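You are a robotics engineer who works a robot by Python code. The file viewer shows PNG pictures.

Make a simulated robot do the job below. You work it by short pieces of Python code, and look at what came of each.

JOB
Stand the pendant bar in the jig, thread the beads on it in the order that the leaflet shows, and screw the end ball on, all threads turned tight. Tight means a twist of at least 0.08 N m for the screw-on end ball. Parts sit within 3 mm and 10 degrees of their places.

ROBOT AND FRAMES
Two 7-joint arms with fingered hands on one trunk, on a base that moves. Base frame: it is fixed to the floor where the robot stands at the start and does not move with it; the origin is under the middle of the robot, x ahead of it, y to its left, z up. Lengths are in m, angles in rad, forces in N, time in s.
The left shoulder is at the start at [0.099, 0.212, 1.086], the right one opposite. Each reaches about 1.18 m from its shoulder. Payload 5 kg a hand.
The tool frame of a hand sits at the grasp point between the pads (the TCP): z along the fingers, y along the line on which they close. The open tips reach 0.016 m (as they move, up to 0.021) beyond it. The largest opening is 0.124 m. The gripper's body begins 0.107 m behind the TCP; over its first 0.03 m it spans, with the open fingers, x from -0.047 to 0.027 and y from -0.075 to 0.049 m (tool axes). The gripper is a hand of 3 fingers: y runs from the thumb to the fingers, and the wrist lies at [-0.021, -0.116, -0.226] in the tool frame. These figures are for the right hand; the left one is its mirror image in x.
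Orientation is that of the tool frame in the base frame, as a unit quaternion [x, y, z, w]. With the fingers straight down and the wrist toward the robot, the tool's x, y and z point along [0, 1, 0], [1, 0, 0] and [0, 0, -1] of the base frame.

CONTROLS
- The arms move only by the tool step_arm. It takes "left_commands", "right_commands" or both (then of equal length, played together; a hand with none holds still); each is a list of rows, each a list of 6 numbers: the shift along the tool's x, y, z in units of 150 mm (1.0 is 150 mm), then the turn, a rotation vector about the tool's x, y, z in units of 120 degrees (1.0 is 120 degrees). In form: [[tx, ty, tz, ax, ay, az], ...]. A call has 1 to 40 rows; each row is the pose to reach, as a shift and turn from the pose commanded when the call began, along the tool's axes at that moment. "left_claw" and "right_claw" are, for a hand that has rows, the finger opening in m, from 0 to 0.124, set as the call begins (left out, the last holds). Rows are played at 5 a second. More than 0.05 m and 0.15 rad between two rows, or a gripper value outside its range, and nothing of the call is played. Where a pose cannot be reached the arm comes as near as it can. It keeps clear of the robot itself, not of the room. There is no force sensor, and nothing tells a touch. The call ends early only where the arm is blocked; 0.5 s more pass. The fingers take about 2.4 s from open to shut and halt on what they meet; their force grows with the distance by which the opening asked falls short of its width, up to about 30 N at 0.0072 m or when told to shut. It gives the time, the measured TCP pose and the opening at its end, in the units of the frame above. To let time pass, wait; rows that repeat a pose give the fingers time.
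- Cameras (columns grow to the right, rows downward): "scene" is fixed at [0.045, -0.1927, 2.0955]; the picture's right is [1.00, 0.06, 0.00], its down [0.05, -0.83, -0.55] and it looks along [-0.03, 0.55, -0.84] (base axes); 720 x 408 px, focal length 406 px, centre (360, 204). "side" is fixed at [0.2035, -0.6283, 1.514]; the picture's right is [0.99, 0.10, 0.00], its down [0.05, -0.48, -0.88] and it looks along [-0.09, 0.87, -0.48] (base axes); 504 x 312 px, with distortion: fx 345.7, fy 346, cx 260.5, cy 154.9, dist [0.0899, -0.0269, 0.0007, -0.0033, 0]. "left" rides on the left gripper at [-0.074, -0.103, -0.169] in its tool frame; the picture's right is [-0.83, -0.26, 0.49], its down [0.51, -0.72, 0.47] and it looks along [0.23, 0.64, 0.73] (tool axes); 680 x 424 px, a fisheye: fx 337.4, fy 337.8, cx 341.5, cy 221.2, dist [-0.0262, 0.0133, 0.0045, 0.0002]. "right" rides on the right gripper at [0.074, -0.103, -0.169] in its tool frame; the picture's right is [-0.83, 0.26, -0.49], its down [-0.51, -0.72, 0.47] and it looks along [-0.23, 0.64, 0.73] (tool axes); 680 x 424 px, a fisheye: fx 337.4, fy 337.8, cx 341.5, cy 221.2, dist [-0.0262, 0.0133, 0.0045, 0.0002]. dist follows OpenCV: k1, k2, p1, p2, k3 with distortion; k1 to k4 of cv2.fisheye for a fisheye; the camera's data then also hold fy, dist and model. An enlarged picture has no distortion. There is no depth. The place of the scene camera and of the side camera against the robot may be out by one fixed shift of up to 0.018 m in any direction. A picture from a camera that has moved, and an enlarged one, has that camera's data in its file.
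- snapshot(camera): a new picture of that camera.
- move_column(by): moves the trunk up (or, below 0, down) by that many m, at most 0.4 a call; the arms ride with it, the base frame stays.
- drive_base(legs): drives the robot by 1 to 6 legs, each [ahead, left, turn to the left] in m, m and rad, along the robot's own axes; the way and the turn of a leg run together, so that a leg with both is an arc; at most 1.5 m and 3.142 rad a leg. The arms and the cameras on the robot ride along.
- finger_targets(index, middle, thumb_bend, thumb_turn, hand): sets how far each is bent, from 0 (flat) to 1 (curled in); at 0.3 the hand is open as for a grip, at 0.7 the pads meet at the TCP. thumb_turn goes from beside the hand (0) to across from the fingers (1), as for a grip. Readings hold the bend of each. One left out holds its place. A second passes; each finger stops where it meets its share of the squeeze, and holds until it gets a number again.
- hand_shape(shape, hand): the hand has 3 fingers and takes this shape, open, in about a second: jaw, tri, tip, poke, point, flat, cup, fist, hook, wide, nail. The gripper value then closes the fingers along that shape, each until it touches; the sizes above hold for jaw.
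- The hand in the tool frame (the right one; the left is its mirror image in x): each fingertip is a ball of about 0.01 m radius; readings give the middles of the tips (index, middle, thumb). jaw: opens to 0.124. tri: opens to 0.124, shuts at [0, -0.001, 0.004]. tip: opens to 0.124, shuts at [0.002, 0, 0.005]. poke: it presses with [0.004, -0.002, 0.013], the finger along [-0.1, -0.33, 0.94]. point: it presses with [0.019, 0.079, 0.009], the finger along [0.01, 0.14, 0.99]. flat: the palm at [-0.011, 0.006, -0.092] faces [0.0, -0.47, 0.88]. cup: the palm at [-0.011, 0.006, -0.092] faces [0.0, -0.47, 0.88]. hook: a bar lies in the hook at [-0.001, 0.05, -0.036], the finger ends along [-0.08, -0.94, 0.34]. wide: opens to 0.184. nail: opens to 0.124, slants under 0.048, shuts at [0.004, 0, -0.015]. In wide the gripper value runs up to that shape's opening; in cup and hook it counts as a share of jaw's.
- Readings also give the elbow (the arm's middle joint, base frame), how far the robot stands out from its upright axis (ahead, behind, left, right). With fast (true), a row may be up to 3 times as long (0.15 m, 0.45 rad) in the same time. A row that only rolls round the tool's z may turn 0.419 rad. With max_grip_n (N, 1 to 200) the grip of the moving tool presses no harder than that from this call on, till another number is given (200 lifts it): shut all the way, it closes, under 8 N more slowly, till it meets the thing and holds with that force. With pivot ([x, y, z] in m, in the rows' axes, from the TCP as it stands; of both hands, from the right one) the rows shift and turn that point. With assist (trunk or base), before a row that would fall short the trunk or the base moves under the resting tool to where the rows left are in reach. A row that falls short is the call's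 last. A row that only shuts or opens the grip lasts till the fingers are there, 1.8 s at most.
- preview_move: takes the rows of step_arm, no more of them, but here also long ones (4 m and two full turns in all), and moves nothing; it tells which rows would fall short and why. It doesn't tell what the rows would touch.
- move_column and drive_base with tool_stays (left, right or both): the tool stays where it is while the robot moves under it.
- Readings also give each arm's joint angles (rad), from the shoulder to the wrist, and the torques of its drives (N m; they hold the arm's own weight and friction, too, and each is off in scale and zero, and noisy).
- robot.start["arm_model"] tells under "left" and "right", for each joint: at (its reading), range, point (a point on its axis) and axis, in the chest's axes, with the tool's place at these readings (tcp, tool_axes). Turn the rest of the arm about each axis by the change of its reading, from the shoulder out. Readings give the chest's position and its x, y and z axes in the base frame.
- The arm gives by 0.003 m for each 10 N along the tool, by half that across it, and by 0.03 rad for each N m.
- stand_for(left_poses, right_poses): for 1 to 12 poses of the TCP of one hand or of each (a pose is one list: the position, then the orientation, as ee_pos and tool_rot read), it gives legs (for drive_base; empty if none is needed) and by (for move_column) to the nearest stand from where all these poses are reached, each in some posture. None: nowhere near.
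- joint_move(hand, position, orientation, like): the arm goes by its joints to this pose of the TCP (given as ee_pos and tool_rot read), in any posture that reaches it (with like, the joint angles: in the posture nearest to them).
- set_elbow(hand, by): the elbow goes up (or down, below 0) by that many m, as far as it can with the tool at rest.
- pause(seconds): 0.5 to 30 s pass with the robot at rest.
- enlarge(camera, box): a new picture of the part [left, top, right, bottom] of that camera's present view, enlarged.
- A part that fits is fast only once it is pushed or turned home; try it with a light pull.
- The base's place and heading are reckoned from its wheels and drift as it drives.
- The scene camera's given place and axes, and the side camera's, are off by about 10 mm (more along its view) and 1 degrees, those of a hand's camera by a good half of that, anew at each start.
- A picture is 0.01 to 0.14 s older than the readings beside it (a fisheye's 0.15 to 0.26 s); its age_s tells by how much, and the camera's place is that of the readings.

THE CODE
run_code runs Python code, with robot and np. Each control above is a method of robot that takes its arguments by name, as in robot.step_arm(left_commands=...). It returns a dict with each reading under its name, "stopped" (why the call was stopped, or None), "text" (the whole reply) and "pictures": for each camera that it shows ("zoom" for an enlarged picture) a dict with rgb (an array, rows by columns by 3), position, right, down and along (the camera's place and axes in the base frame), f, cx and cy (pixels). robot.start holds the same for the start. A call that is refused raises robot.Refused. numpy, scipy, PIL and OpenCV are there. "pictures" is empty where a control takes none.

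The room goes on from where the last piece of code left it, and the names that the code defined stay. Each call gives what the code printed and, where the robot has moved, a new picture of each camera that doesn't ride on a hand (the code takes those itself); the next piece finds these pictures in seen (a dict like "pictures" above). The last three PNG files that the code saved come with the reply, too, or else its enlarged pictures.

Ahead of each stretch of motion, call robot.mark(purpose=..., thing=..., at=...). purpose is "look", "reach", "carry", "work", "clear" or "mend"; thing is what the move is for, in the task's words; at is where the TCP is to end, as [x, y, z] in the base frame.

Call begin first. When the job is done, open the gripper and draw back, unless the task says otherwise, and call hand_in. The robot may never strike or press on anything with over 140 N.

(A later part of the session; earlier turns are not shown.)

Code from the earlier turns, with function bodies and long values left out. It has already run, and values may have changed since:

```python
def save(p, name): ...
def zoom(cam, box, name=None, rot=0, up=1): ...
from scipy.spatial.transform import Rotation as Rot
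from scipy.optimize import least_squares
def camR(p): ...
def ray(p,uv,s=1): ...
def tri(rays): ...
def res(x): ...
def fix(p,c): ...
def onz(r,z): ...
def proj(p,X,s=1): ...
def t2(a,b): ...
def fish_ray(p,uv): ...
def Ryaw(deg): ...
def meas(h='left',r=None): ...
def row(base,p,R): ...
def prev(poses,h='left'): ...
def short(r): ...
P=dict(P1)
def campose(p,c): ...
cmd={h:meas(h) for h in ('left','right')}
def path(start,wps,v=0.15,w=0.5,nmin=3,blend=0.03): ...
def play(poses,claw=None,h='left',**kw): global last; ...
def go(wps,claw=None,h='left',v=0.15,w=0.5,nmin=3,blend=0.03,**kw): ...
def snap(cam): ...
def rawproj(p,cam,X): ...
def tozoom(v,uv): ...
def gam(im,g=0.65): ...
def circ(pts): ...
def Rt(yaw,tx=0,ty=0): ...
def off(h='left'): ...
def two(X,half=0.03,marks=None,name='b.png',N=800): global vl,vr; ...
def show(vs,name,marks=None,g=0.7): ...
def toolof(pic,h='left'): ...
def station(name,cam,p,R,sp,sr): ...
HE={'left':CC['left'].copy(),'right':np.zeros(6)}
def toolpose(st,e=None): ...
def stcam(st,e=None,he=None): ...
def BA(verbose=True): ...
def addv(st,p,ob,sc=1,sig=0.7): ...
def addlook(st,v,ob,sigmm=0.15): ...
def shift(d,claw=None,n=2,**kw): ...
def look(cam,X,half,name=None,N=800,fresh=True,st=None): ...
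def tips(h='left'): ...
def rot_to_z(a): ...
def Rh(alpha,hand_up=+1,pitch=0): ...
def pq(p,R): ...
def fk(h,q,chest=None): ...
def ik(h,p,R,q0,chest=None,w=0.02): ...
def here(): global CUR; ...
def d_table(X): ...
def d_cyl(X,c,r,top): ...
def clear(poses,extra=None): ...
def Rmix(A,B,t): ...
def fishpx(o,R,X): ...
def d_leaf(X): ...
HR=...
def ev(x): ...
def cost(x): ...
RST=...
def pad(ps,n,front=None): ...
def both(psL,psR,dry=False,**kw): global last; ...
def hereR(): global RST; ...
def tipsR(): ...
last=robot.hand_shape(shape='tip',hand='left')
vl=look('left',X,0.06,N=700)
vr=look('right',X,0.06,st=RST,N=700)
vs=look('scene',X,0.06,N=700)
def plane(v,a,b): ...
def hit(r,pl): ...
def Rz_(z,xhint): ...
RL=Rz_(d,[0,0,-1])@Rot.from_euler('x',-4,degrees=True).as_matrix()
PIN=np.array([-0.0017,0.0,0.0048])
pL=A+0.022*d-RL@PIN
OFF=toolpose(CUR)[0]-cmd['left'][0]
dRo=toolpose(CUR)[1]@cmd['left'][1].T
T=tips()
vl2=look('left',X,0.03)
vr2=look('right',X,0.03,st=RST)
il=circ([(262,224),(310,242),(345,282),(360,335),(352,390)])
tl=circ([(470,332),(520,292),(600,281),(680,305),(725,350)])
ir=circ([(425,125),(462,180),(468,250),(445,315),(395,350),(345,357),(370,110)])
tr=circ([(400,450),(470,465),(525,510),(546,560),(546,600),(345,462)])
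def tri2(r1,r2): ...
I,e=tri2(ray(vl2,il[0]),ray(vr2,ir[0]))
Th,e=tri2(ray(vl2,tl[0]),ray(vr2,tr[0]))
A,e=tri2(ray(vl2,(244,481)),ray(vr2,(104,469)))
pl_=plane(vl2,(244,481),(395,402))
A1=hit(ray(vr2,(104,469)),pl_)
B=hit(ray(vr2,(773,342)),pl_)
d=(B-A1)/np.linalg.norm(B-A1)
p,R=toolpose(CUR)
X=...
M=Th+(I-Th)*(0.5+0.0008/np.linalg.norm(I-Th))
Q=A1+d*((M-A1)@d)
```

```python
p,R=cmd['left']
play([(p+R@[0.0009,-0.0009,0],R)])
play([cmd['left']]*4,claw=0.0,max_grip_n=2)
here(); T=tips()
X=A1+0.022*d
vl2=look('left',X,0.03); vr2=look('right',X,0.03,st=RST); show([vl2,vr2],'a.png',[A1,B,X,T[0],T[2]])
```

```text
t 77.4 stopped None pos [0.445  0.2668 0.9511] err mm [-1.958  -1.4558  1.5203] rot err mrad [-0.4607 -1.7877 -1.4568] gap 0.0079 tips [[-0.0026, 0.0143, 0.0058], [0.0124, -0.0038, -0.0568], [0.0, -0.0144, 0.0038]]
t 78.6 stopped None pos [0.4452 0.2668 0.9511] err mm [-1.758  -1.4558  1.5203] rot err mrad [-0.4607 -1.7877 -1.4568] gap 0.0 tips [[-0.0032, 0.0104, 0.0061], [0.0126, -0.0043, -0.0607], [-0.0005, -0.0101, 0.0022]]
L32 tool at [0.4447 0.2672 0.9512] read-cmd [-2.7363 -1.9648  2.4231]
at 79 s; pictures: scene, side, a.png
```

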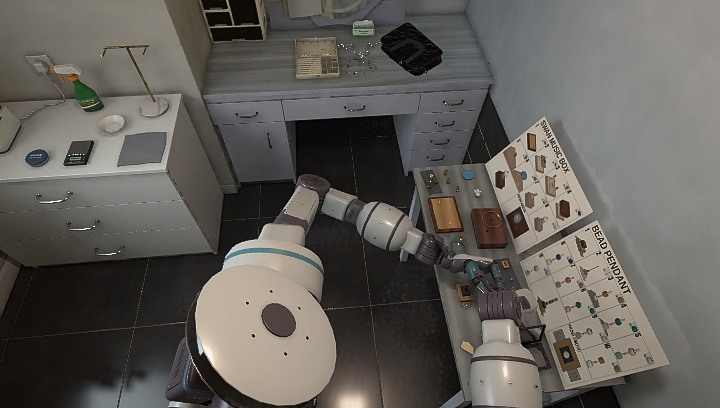

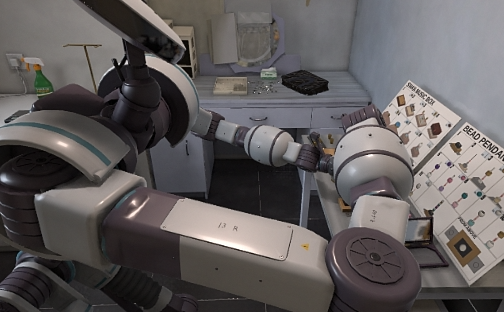

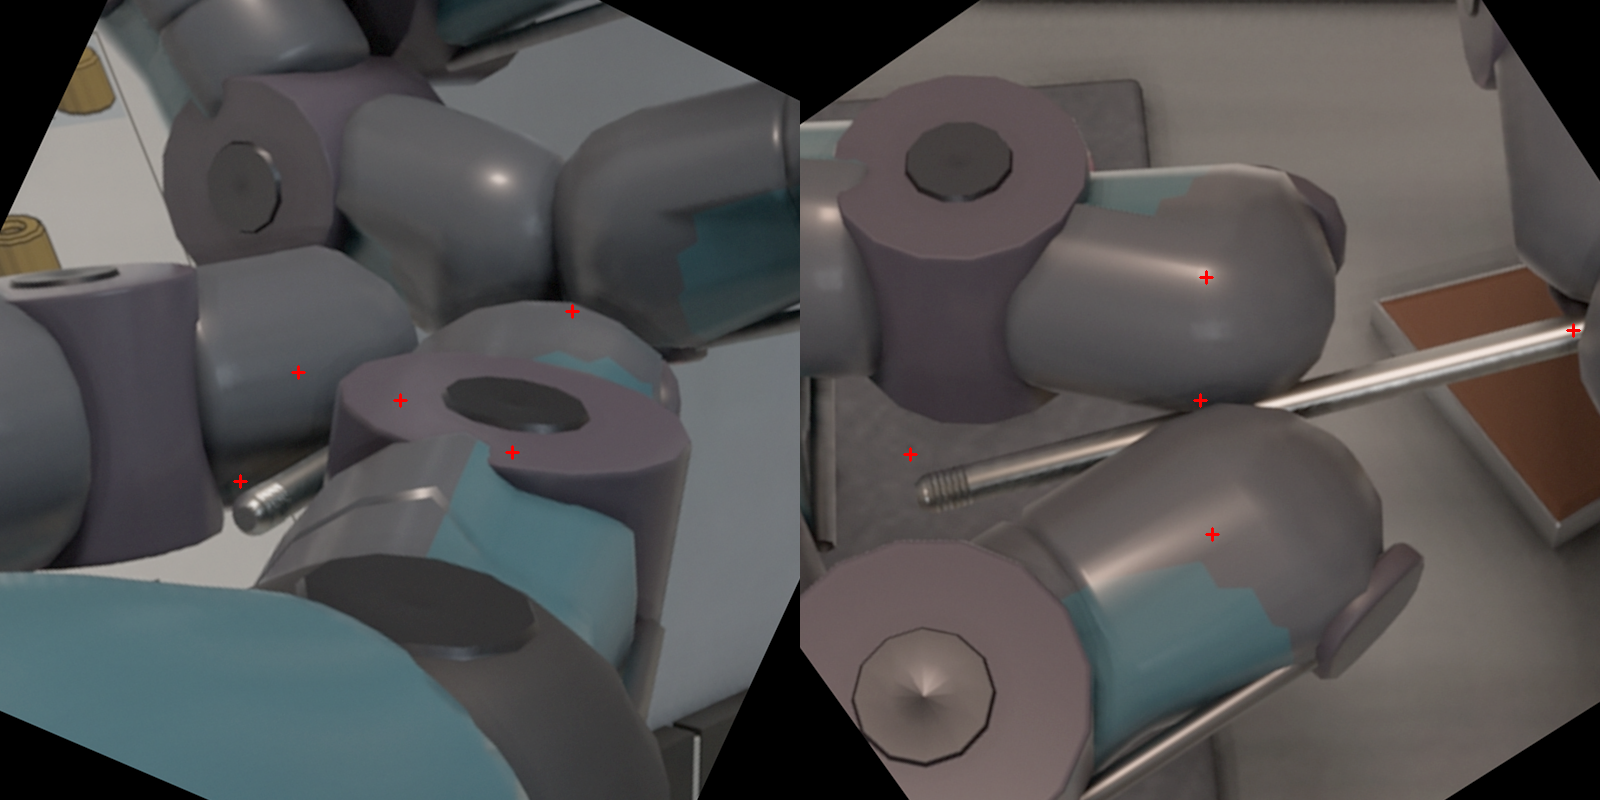

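```python
il=circ([(330,247),(375,272),(405,305),(417,345)]); tl=circ([(415,352),(465,312),(540,300),(610,320),(660,362)])
ir=circ([(490,177),(527,230),(535,290),(515,355),(475,398),(420,408),(440,165)]); tr=circ([(455,405),(510,425),(560,470),(582,520),(582,560),(390,412)])
print(il,tl,ir,tr)
def circr(pts,r,c0):
    pts=np.array(pts,float); return least_squares(lambda c:np.linalg.norm(pts-c,axis=1)-r,c0).x
il=circr([(330,247),(375,272),(405,305),(417,345)],121,(300,365)); tl=circr([(415,352),(465,312),(540,300),(610,320),(660,362)],152,(535,450))
I,e=tri2(ray(vl2,il),ray(vr2,ir[0])); print(I,e)
Th,e=tri2(ray(vl2,tl),ray(vr2,tr[0])); print(Th,e)
A,e=tri2(ray(vl2,(248,516)),ray(vr2,(118,492))); print(A,e)
rB=ray(vr2,(773,337)); B=rB[0]+rB[1]*((B-rB[0])@rB[1]); d=(B-A)/np.linalg.norm(B-A); print(B,d)
p,R=toolpose(CUR)
for nm,X in (('I',I),('T',Th),('A',A),('B',B)): print(nm,R.T@(X-p)*1000)
M=Th+(I-Th)*(0.5+0.0008/np.linalg.norm(I-Th)); Q=A+d*((M-A)@d); print('rod - pinch (tool mm)',R.T@(Q-M)*1000,'depth',(M-A)@d,'dist',np.linalg.norm(I-Th))
vl2=look('left',A+0.022*d,0.03); vr2=look('right',A+0.022*d,0.03,st=RST); show([vl2,vr2],'a.png',[A,B,Q,I,Th])
```

```text
(array([299.1126, 362.969 ]), np.float64(119.61387108930793)) (array([532.4007, 458.131 ]), np.float64(159.14239838626338)) (array([413.4833, 283.8223]), np.float64(125.54472677028468)) (array([437.7068, 550.0724]), np.float64(145.81129687425627))
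[0.4561 0.2649 0.9555] 1.0200037550201388
[0.4351 0.2601 0.952 ] 0.6592909203004961
[0.4375 0.2848 0.9509] 1.1156751441425432
[0.4542 0.2369 0.956 ] [ 0.3285 -0.9392  0.0998]
I [-3.6014 10.0262  6.3479]
T [ -0.2112 -11.3467   3.6961]
A [ -1.9468  -1.1623 -18.8573]
B [-0.8326 -0.7073 32.0402]
rod - pinch (tool mm) [ 0.6086 -1.072  -0.0037] depth 0.02397957362219189 dist 0.02180194487681729
at 79 s; pictures: a.png
```

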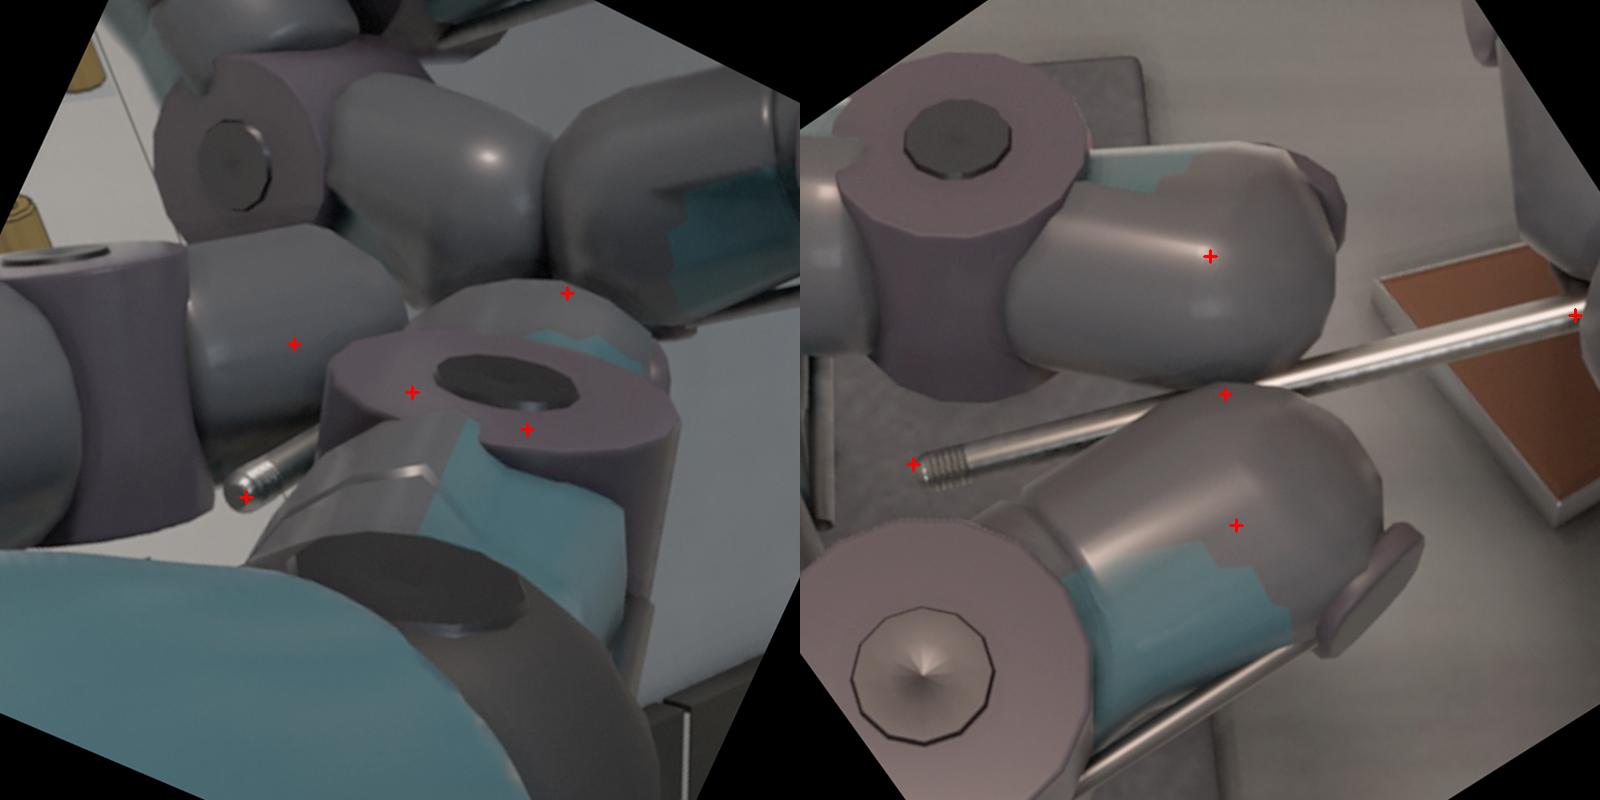

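```python
play([cmd['right']],h='right',claw=0.018); print(last['left_fingertips'])
X=A+0.045*d
vl2=look('left',X,0.05); vr2=look('right',X,0.055,st=RST); show([vl2,vr2],'a.png',[A,B,Q,I,Th])
```

```text
t 80.3 stopped None pos [0.462  0.2281 0.9462] err mm [-1.   0.1  1.2] rot err mrad [-0.9663  2.7555 -0.6417] gap 0.0185 tips [[0.0053, 0.0192, -0.0148], [-0.0123, -0.0037, -0.0573], [0.0013, -0.0208, -0.0154]]
[[-0.0033, 0.0082, 0.0041], [0.0136, -0.0044, -0.0617], [-0.0003, -0.0095, 0.0036]]
at 80 s; pictures: scene, side, a.png
```

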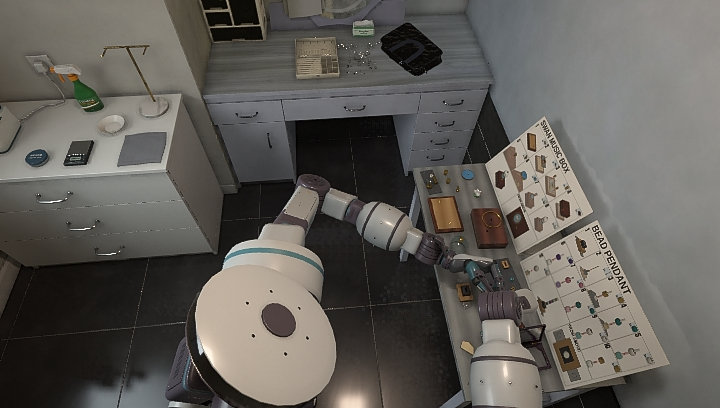

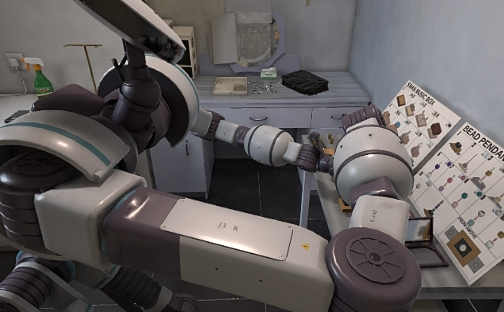

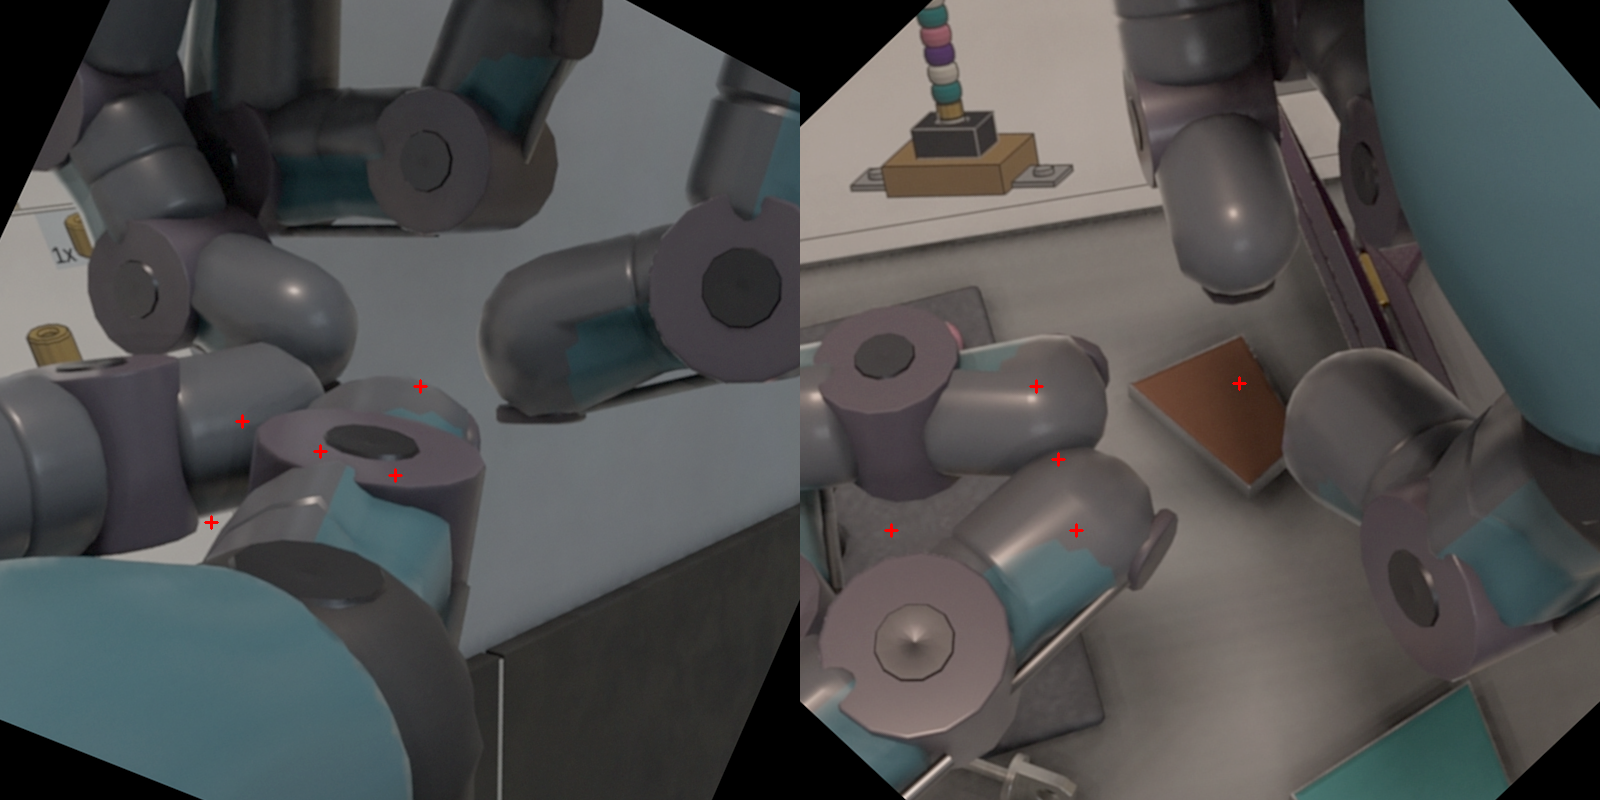

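```python
X=np.array([0.46,0.3,0.785])
b=look('right',X,0.12,st=RST,N=900); show([b],'a.png',[P[n] for n in ['tealA','tealB','red','whiteA','whiteB','purple','goldA','goldB','black','pink','ball','m4','g1']])
a=look('scene',X,0.15,N=700); c=look('side',X,0.15,N=700); show([a,c],'b.png')
print(last['clock'])
```

```text
80.3
at 80 s; pictures: a.png, b.png
```

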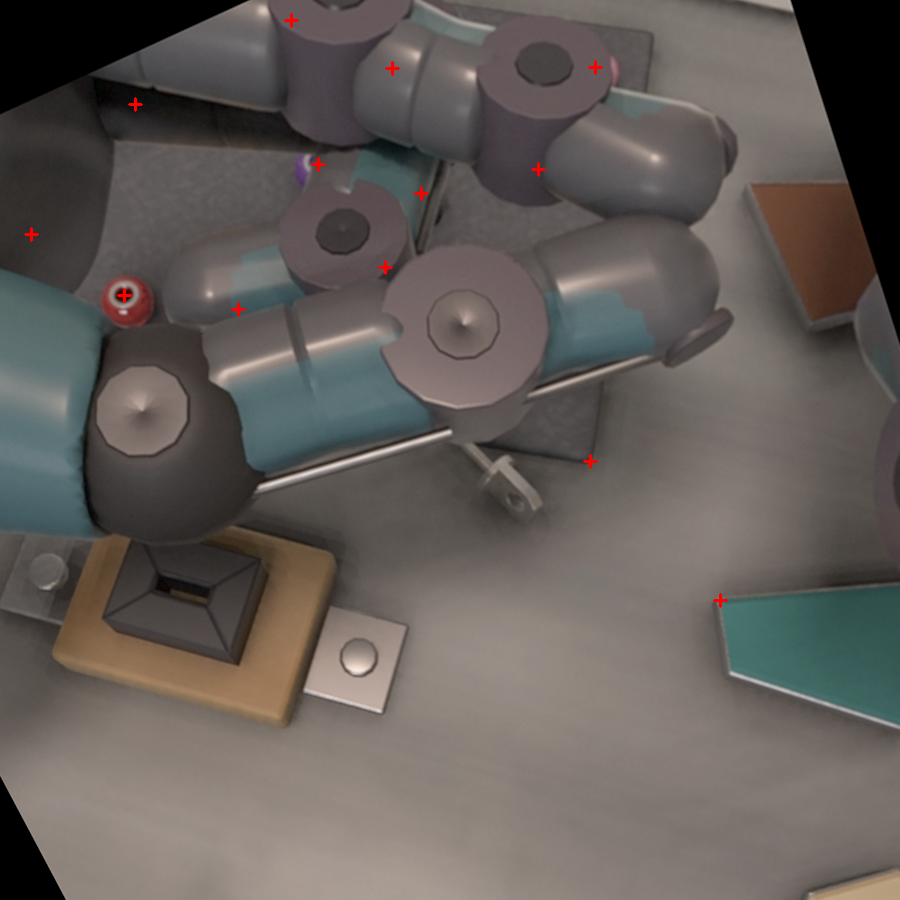

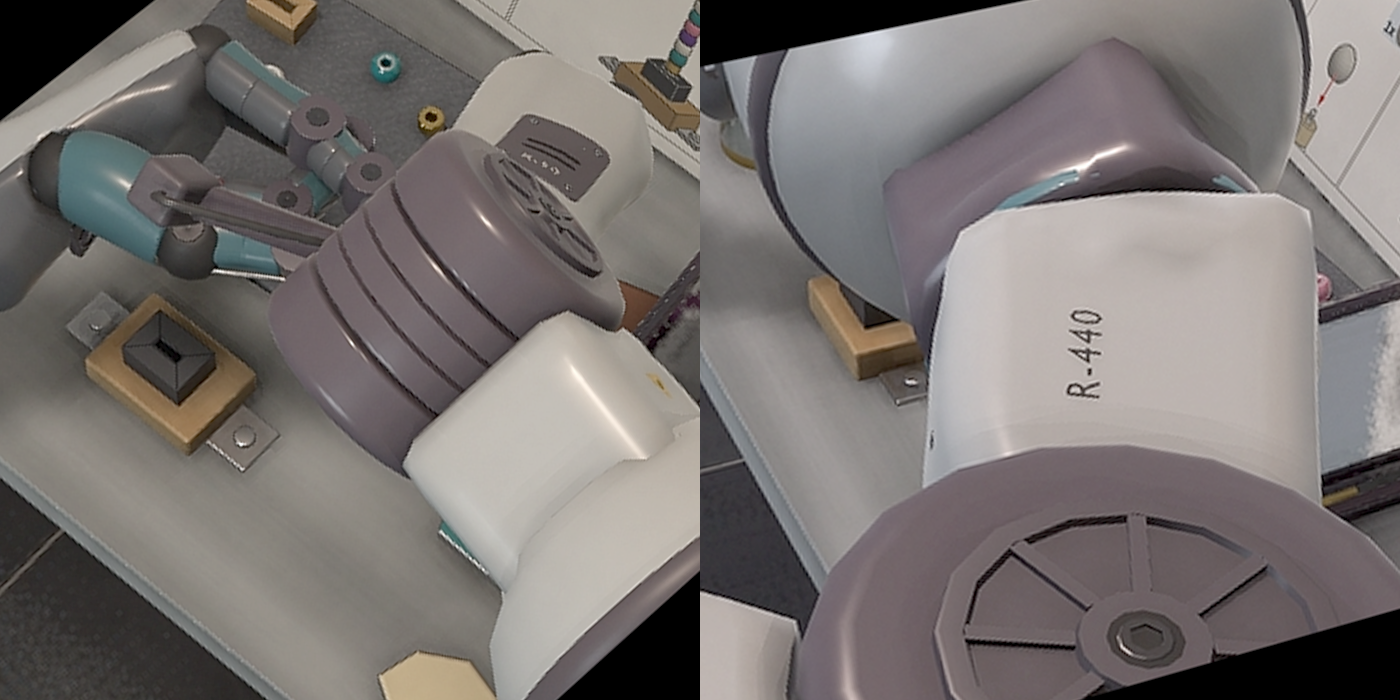

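```python
last=robot.pause(seconds=0.5); print(last['clock'],last['left_fingertips'],last['left_bend'],last['left_finger_gap'])
hereR(); here(); T=tips()
vr2=look('right',(T[0]+T[2])/2,0.03,st=RST); vl2=look('left',(T[0]+T[2])/2,0.03); show([vl2,vr2],'a.png',[T[0],T[2]])
b=look('right',[0.46,0.29,0.785],0.04,st=RST,N=800); show([b],'b.png')
```

```text
80.8 [[-0.0033, 0.0082, 0.0041], [0.0136, -0.0044, -0.0617], [-0.0003, -0.0095, 0.0036]] [0.69, 0.96, 0.7, 1.0] 0.0
R33 tool at [0.4626 0.228  0.9449] read-cmd [-1.0544  0.1367  0.1638]
L34 tool at [0.4446 0.2673 0.9512] read-cmd [-2.8533 -1.8316  2.4166]
at 81 s; pictures: scene, side, a.png, b.png
```

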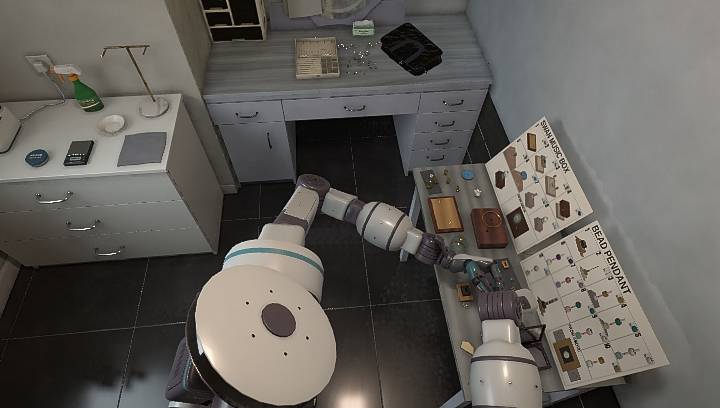

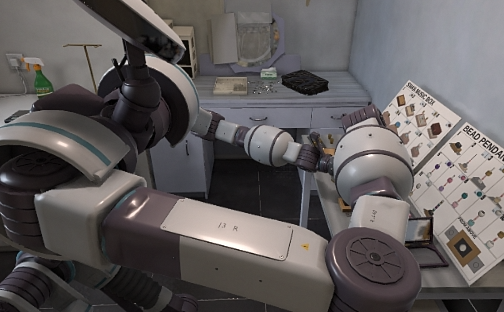

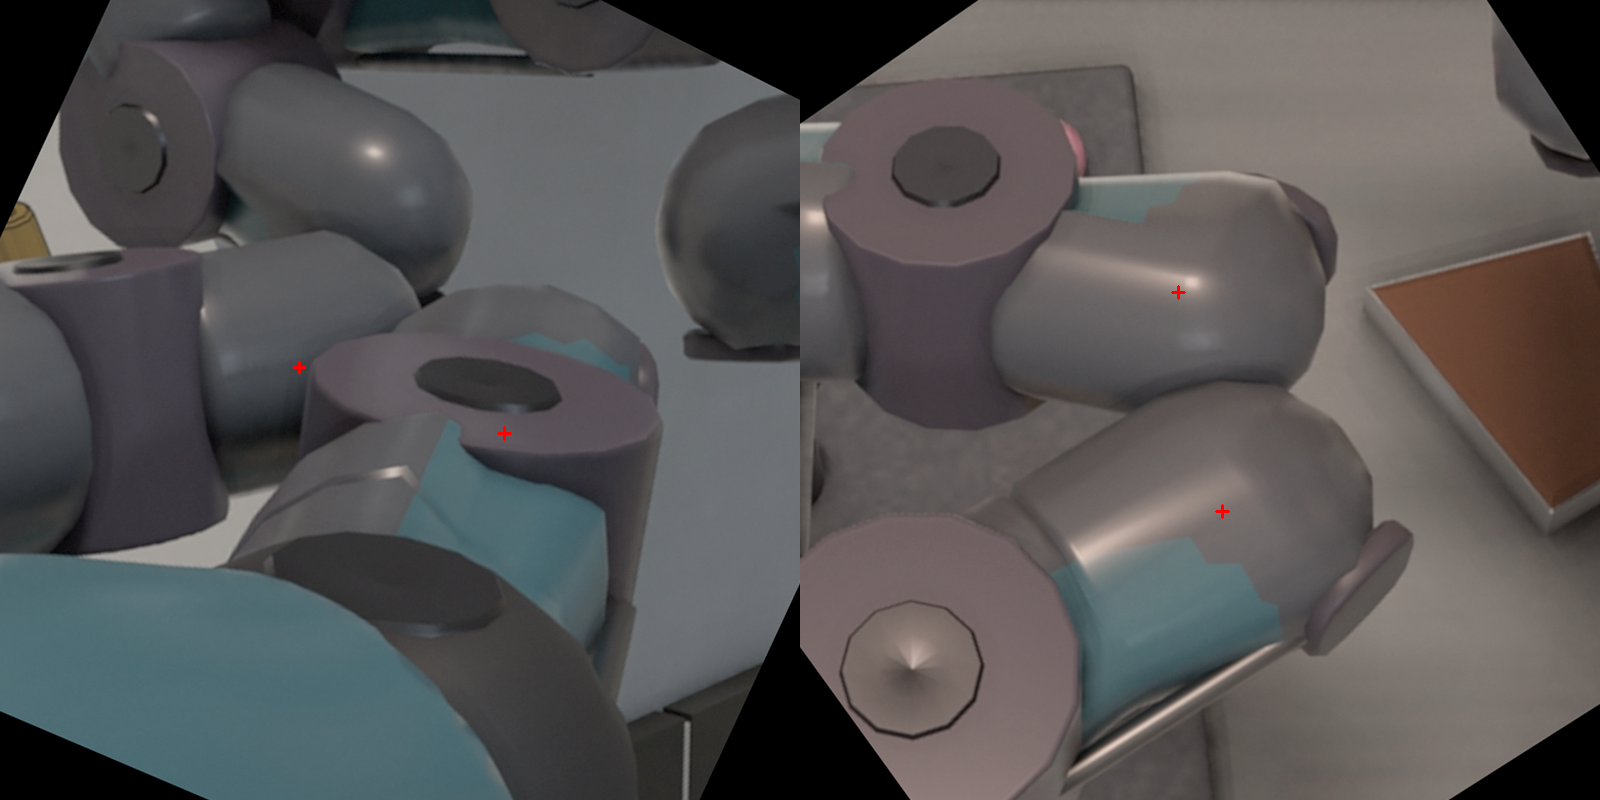

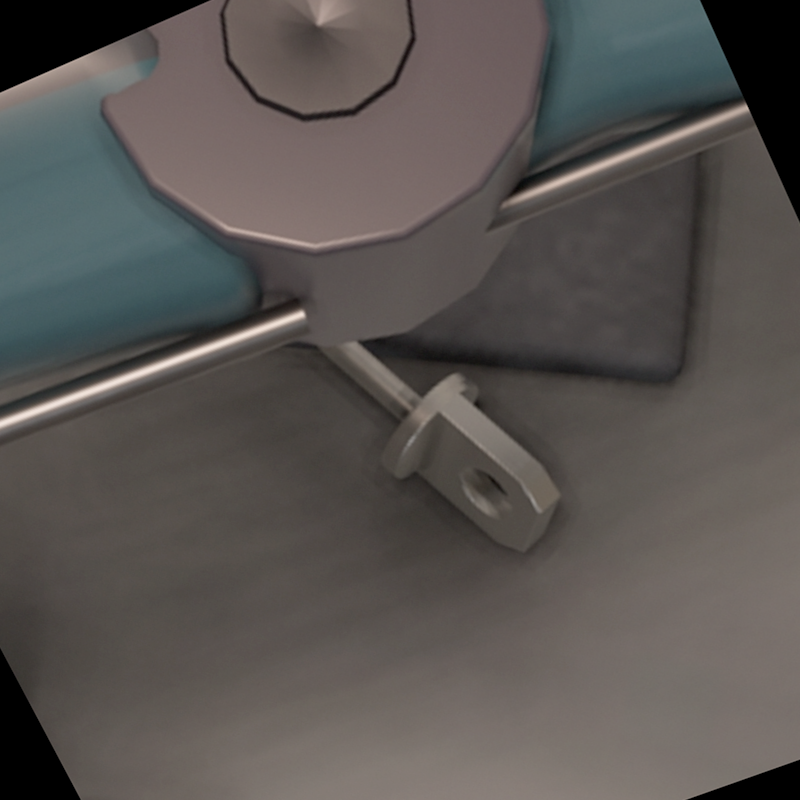

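```python
robot.mark(purpose='mend',thing='pendant bar',at=[0.40,0.60,1.02])
p,R=cmd['left']
ps=path(cmd['left'],[(p-0.05*R[:,2]+[0,0,0.02],R),([0.41,0.46,1.0],Rmix(R,Ryaw(-60),0.5)),([0.40,0.60,1.02],Ryaw(-60))],0.15,0.55,3,0.05)
print(len(ps),clear(ps)); r=prev(ps); print(short(r))
if 'short' not in r['text']:
    play(ps,claw=0.012)
    here(); hereR()
    X=np.array([0.48,0.32,0.785])
    b=look('right',X,0.075,st=RST,N=800); l=look('left',X,0.075,N=800); show([b,l],'a.png',[P[n] for n in ['tealA','tealB','red','whiteA','whiteB','purple','goldA','goldB','black','pink','ball','m4','g1']])
```

```text
31 {'table': (0.06, 0, 13), 'dome': (0.033, 0, 13), 'mirror': (0.106, 0, 6), 'jig': (0.085, 0, 10)}
every row is in reach
t 87.5 stopped None pos [0.4005 0.6001 1.0204] err mm [0.5 0.1 0.4] rot err mrad [-1.4144 -2.4498 -1.6209] gap 0.0123 tips [[-0.0029, 0.0152, 0.0048], [0.0129, -0.004, -0.0561], [0.0001, -0.0173, 0.0047]]
L35 tool at [0.399  0.5999 1.0203] read-cmd [-0.2656 -0.0774 -0.3011]
R36 tool at [0.4626 0.2281 0.9449] read-cmd [-1.0467  0.2377  0.0686]
at 87 s; pictures: scene, side, a.png
```

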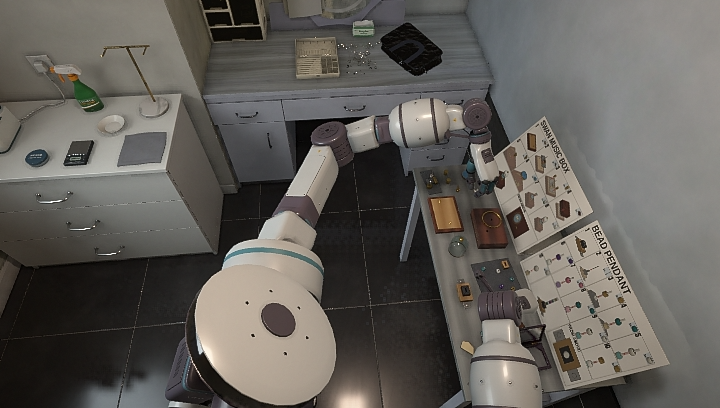

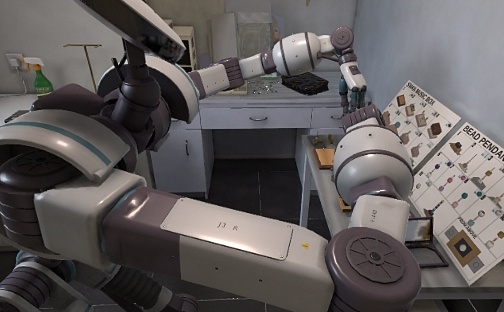

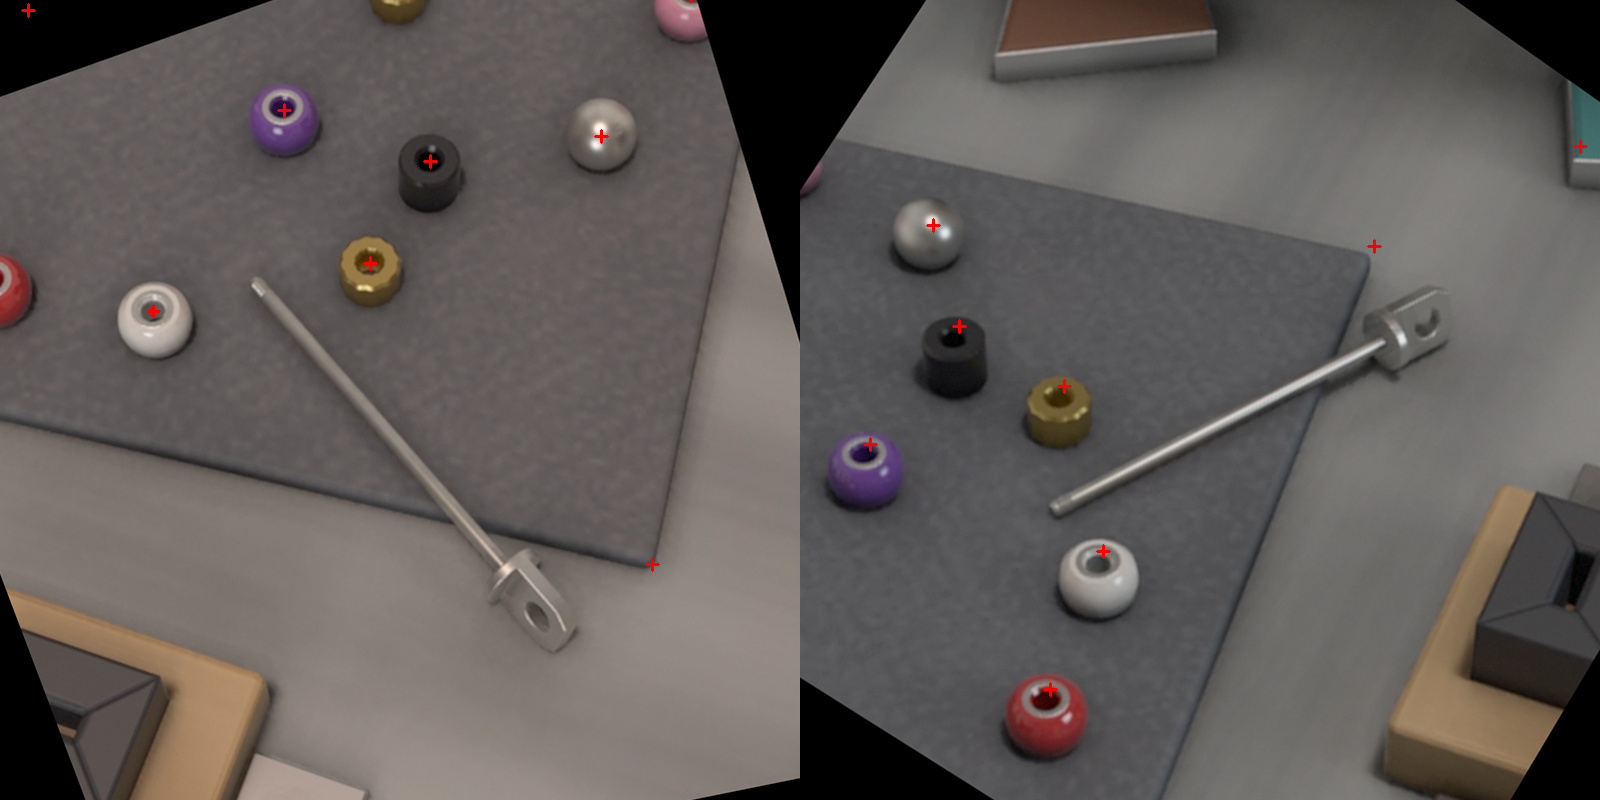

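```python
addlook(RST,b,dict(u_tip=(256,284),u_col=(507,567),u_h=(537,617),purple=(283,107),black=(430,158),goldB=(370,262),whiteA=(153,312),ball=(602,135),m4=(653,565)),0.25)
addlook(CUR,l,dict(u_tip=(253,510),u_col=(585,343),u_h=(627,322),purple=(64,452),black=(153,336),goldB=(259,395),whiteA=(298,563),red=(246,698),ball=(128,235),m4=(570,258)),0.25)
BA(False)
for n in ('u_tip','u_col','u_h','m4','m1','goldB','whiteA','j1','j4'): print(n,P[n])
print(HE)
bd=P['u_tip']-P['u_col']; print(np.linalg.norm(bd)); bd/=np.linalg.norm(bd); yawb=np.degrees(np.arctan2(bd[1],bd[0]))-90; print(bd,yawb)
b2=look('right',P['u_h'],0.02,st=RST,N=700); l2=look('left',P['u_h'],0.02,N=700); show([b2,l2],'a.png',[P['u_col'],P['u_h'],P['u_col']-0.016*bd])
for tilt in (15,20,25,30):
    Rp=Rt(yawb,0,-tilt); G=P['u_col']-0.011*bd
    Rpres=Rh(98.3,1)@Rot.from_euler('y',-tilt,degrees=True).as_matrix()
    print(tilt,'wrist dir',Rp@[-0.021,-0.116,-0.226],Rpres[:,2])
    print(short(prev([(G+[0,-0.02,0.12],Rmix(cmd['right'][1],Rp,0.5)),(G+[0,0,0.05],Rp),(G,Rp),(G+[0,0,0.07],Rp),([0.42,0.31,0.88],Rmix(Rp,Rpres,0.5)),([0.394,0.34,0.86],Rpres),([0.394,0.34,0.825],Rpres)],'right')))
```

```text
u_tip [0.489  0.3554 0.7857]
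u_col [0.4583 0.2872 0.7863]
u_h [0.4531 0.2784 0.7865]
m4 [0.4731 0.2644 0.7826]
m1 [0.4294 0.4481 0.7827]
goldB [0.4998 0.3362 0.7928]
whiteA [0.4718 0.3674 0.7935]
j1 [0.3802 0.3547 0.8088]
j4 [0.3846 0.3235 0.8088]
{'left': array([-0.0008, -0.0005, -0.0073, -0.    ,  0.0011,  0.0093]), 'right': array([-0.0044,  0.0021, -0.0017,  0.0093, -0.0025, -0.0002])}
0.0748202423672564
[ 0.4095  0.9122 -0.0084] -24.177438265836855
15 wrist dir [-0.0902  0.0824  0.2237] [-0.1394  0.9558 -0.2588]
every row is in reach
20 wrist dir [-0.0822  0.1     0.2196] [-0.1357  0.9299 -0.342 ]
every row is in reach
25 wrist dir [-0.0745  0.1173  0.2137] [-0.1308  0.8968 -0.4226]
every row is in reach
30 wrist dir [-0.067   0.134   0.2062] [-0.125  0.857 -0.5  ]
every row is in reach
at 87 s; pictures: scene, side, a.png
```

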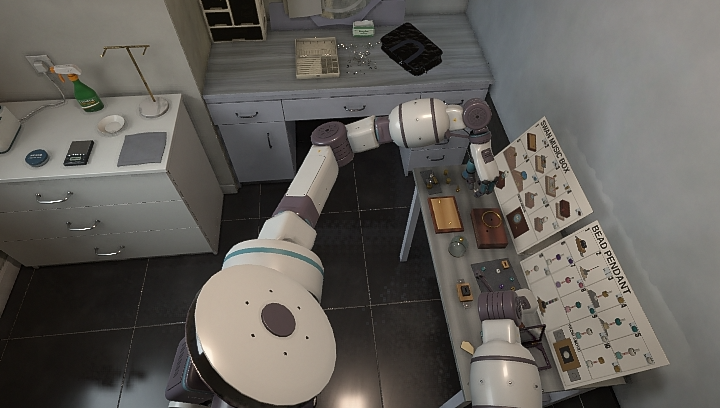

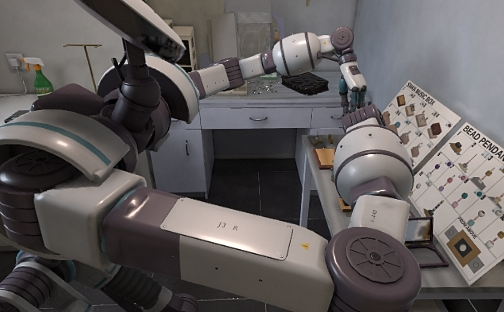

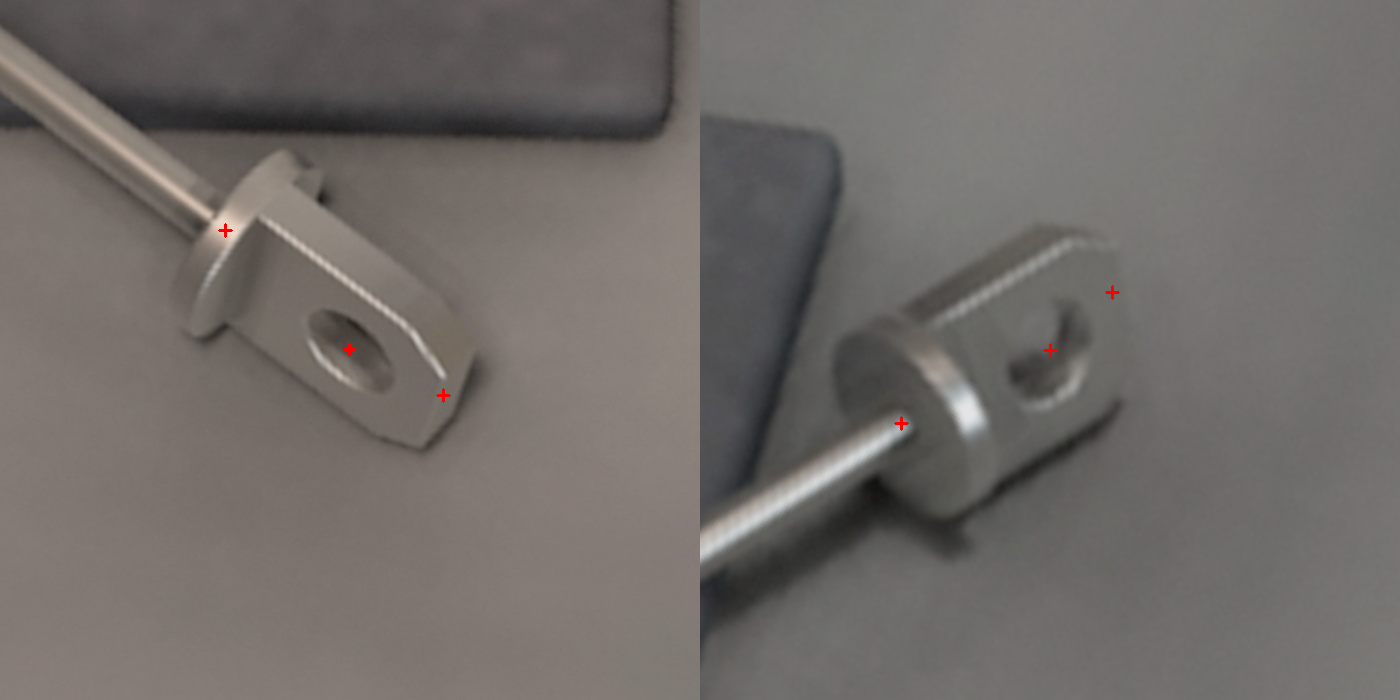

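```python
TILT=25
Rp=Rt(yawb,0,-TILT); ub=Rp[:,1]
G=P['u_col']-0.011*bd+0.0006*ub; G[2]=0.790
PINR=np.array([0.0017,0,0.0048])
pg=G-Rp@PINR
robot.mark(purpose='mend',thing='pendant bar',at=[float(x) for x in pg])
last=robot.hand_shape(shape='tip',hand='right')
OFFR=np.array([0.0,0.0,0.0])
ps=path(cmd['right'],[(pg+[0,-0.01,0.09],Rmix(cmd['right'][1],Rp,0.85)),(pg+[0,0,0.016],Rp)],0.12,0.45,3,0.04)
X_=lambda p,R:p+HR[:15,:3]@R.T
print(len(ps),min((d_cyl(X_(p,R),[0.384,0.503],0.036,0.87)-HR[:15,3]).min() for p,R in ps),min((d_cyl(X_(p,R),[0.394,0.34],0.035,0.81)-HR[:15,3]).min() for p,R in ps))
r=prev(ps,'right'); print(short(r))
if 'short' not in r['text']:
    play(ps,claw=0.009,h='right')
    hereR(); here(); T=tipsR()
    vr=look('right',G+[0,0,0.005],0.035,st=RST); vl=look('left',G+[0,0,0.005],0.035); vs=look('scene',G+[0,0,0.005],0.04); v2=look('side',G+[0,0,0.005],0.04)
    mk=[T[0],T[2],P['u_col'],P['u_h'],P['m4']]
    show([vr,vl],'a.png',mk); show([vs,v2],'b.png',mk)
```

```text
17 0.04284266569277809 0.01650332360474556
every row is in reach
t 92.3 stopped None pos [0.4543 0.2791 0.8104] err mm [-0.2769  1.7404 -0.6687] rot err mrad [ 0.1434 -1.2285  1.8463] gap 0.0094 tips [[0.0031, 0.015, 0.0064], [-0.0123, -0.0037, -0.0573], [-0.0001, -0.015, 0.0028]]
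R37 tool at [0.4546 0.2779 0.8109] read-cmd [-0.0107  0.7966 -0.2124]
L38 tool at [0.3991 0.5998 1.0202] read-cmd [-0.1102 -0.2384 -0.3938]
at 92 s; pictures: scene, side, a.png, b.png
```

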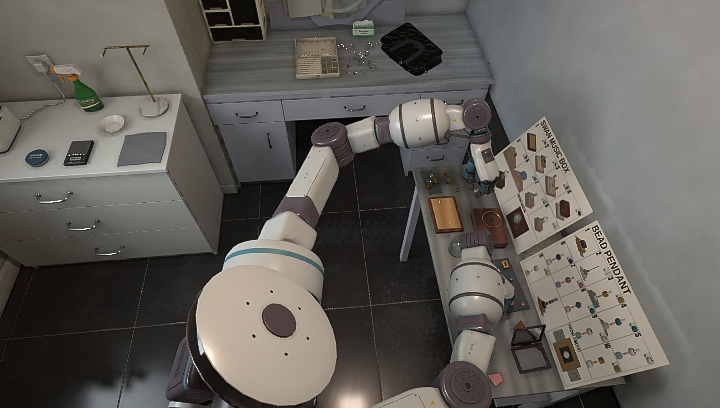

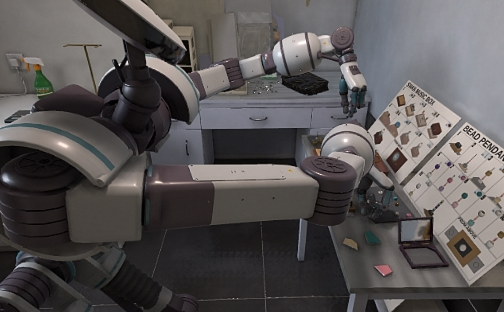

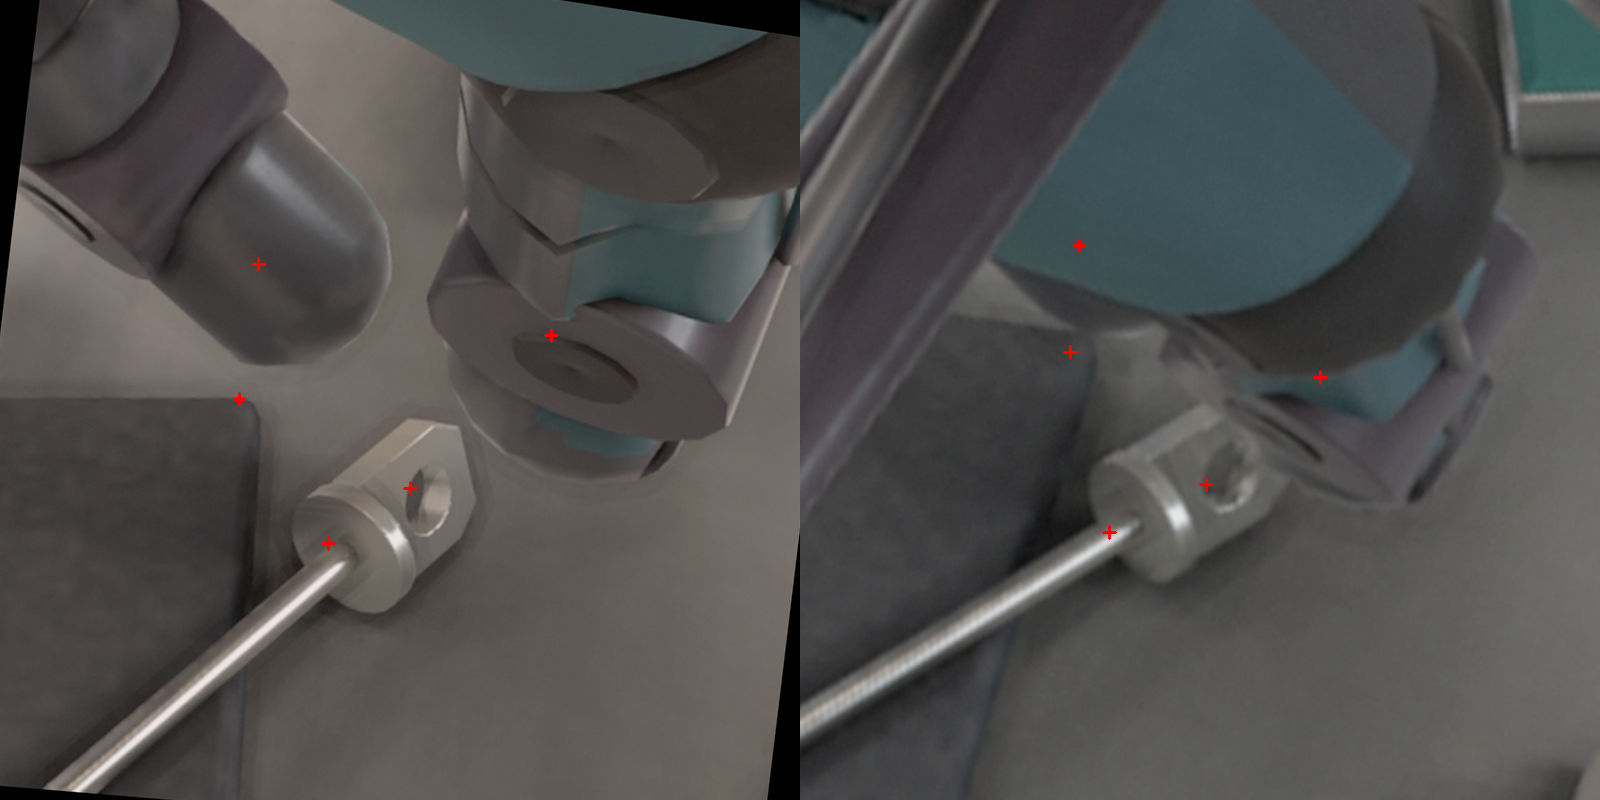

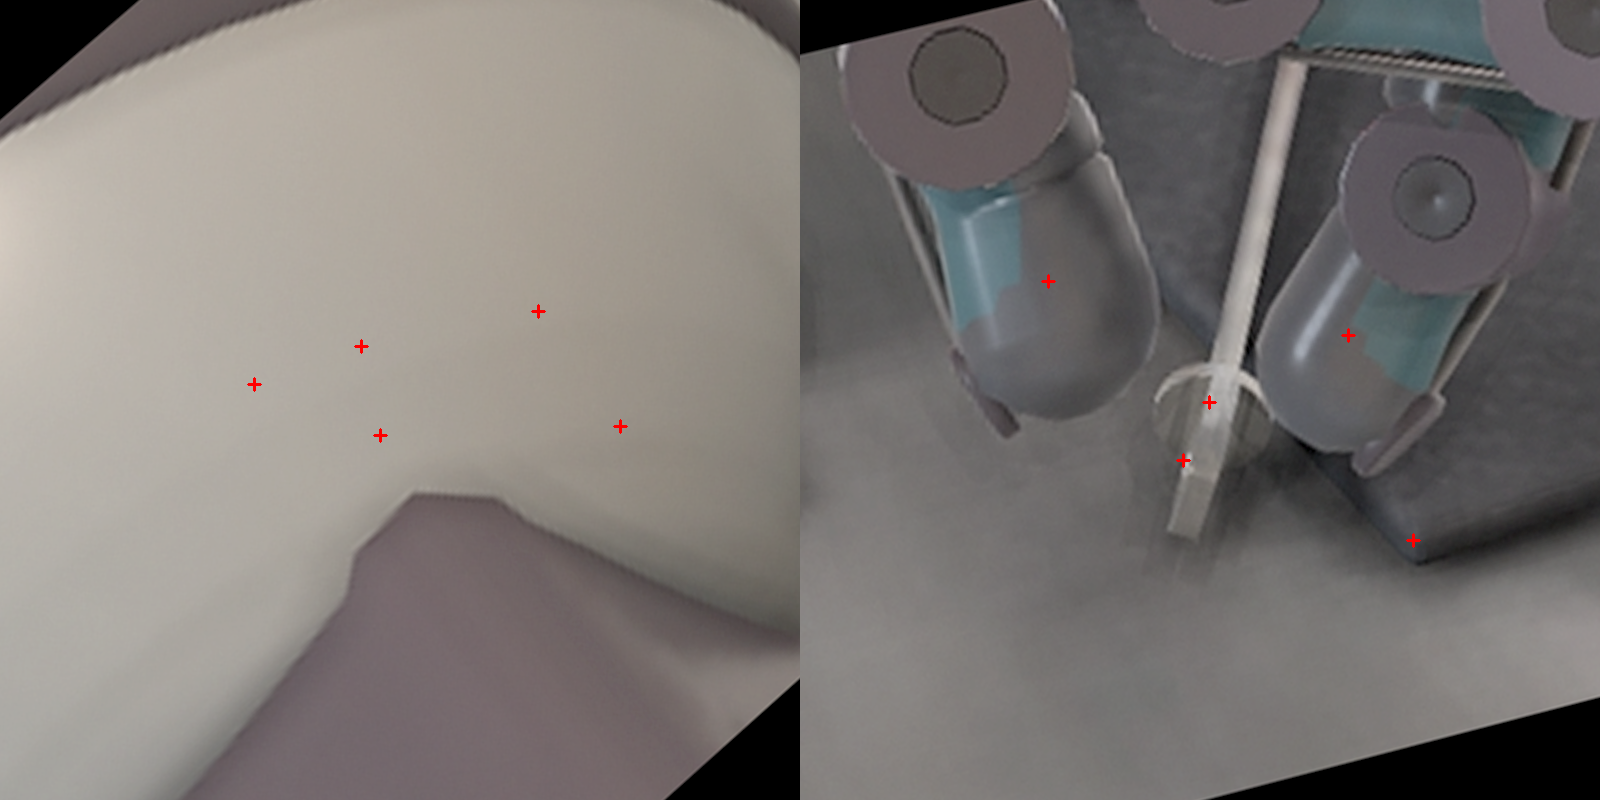

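```python
print(last['right_joint torques'])
p,R=cmd['right']
go([(p+[0,0,-0.016],R)],h='right',v=0.03); print(last['right_joint torques'])
hereR(); T=tipsR(); print(T)
vr=look('right',G,0.03,st=RST); v2=look('side',G,0.035)
mk=[T[0],T[2],P['u_col'],P['u_h'],P['m4']]; show([vr,v2],'a.png',mk)
```

```text
[34.09, -6.53, 9.47, -0.46, -0.82, -0.15, -0.01]
t 93.6 stopped None pos [0.4531 0.2775 0.7975] err mm [-1.4769  0.1404  2.4313] rot err mrad [-3.5006 -3.5873  0.9339] gap 0.0103 tips [[0.0028, 0.012, 0.0052], [-0.0123, -0.0037, -0.0573], [-0.0001, -0.015, 0.0028]]
[30.78, -7.07, 8.39, -0.67, -0.84, 0.82, 0.14]
R39 tool at [0.4537 0.2772 0.7966] read-cmd [-1.2679 -0.2425  2.3858]
[array([0.4649, 0.2726, 0.7908]), array([0.4555, 0.2908, 0.8537]), array([0.4395, 0.2822, 0.7941])]
at 94 s; pictures: scene, side, a.png
```

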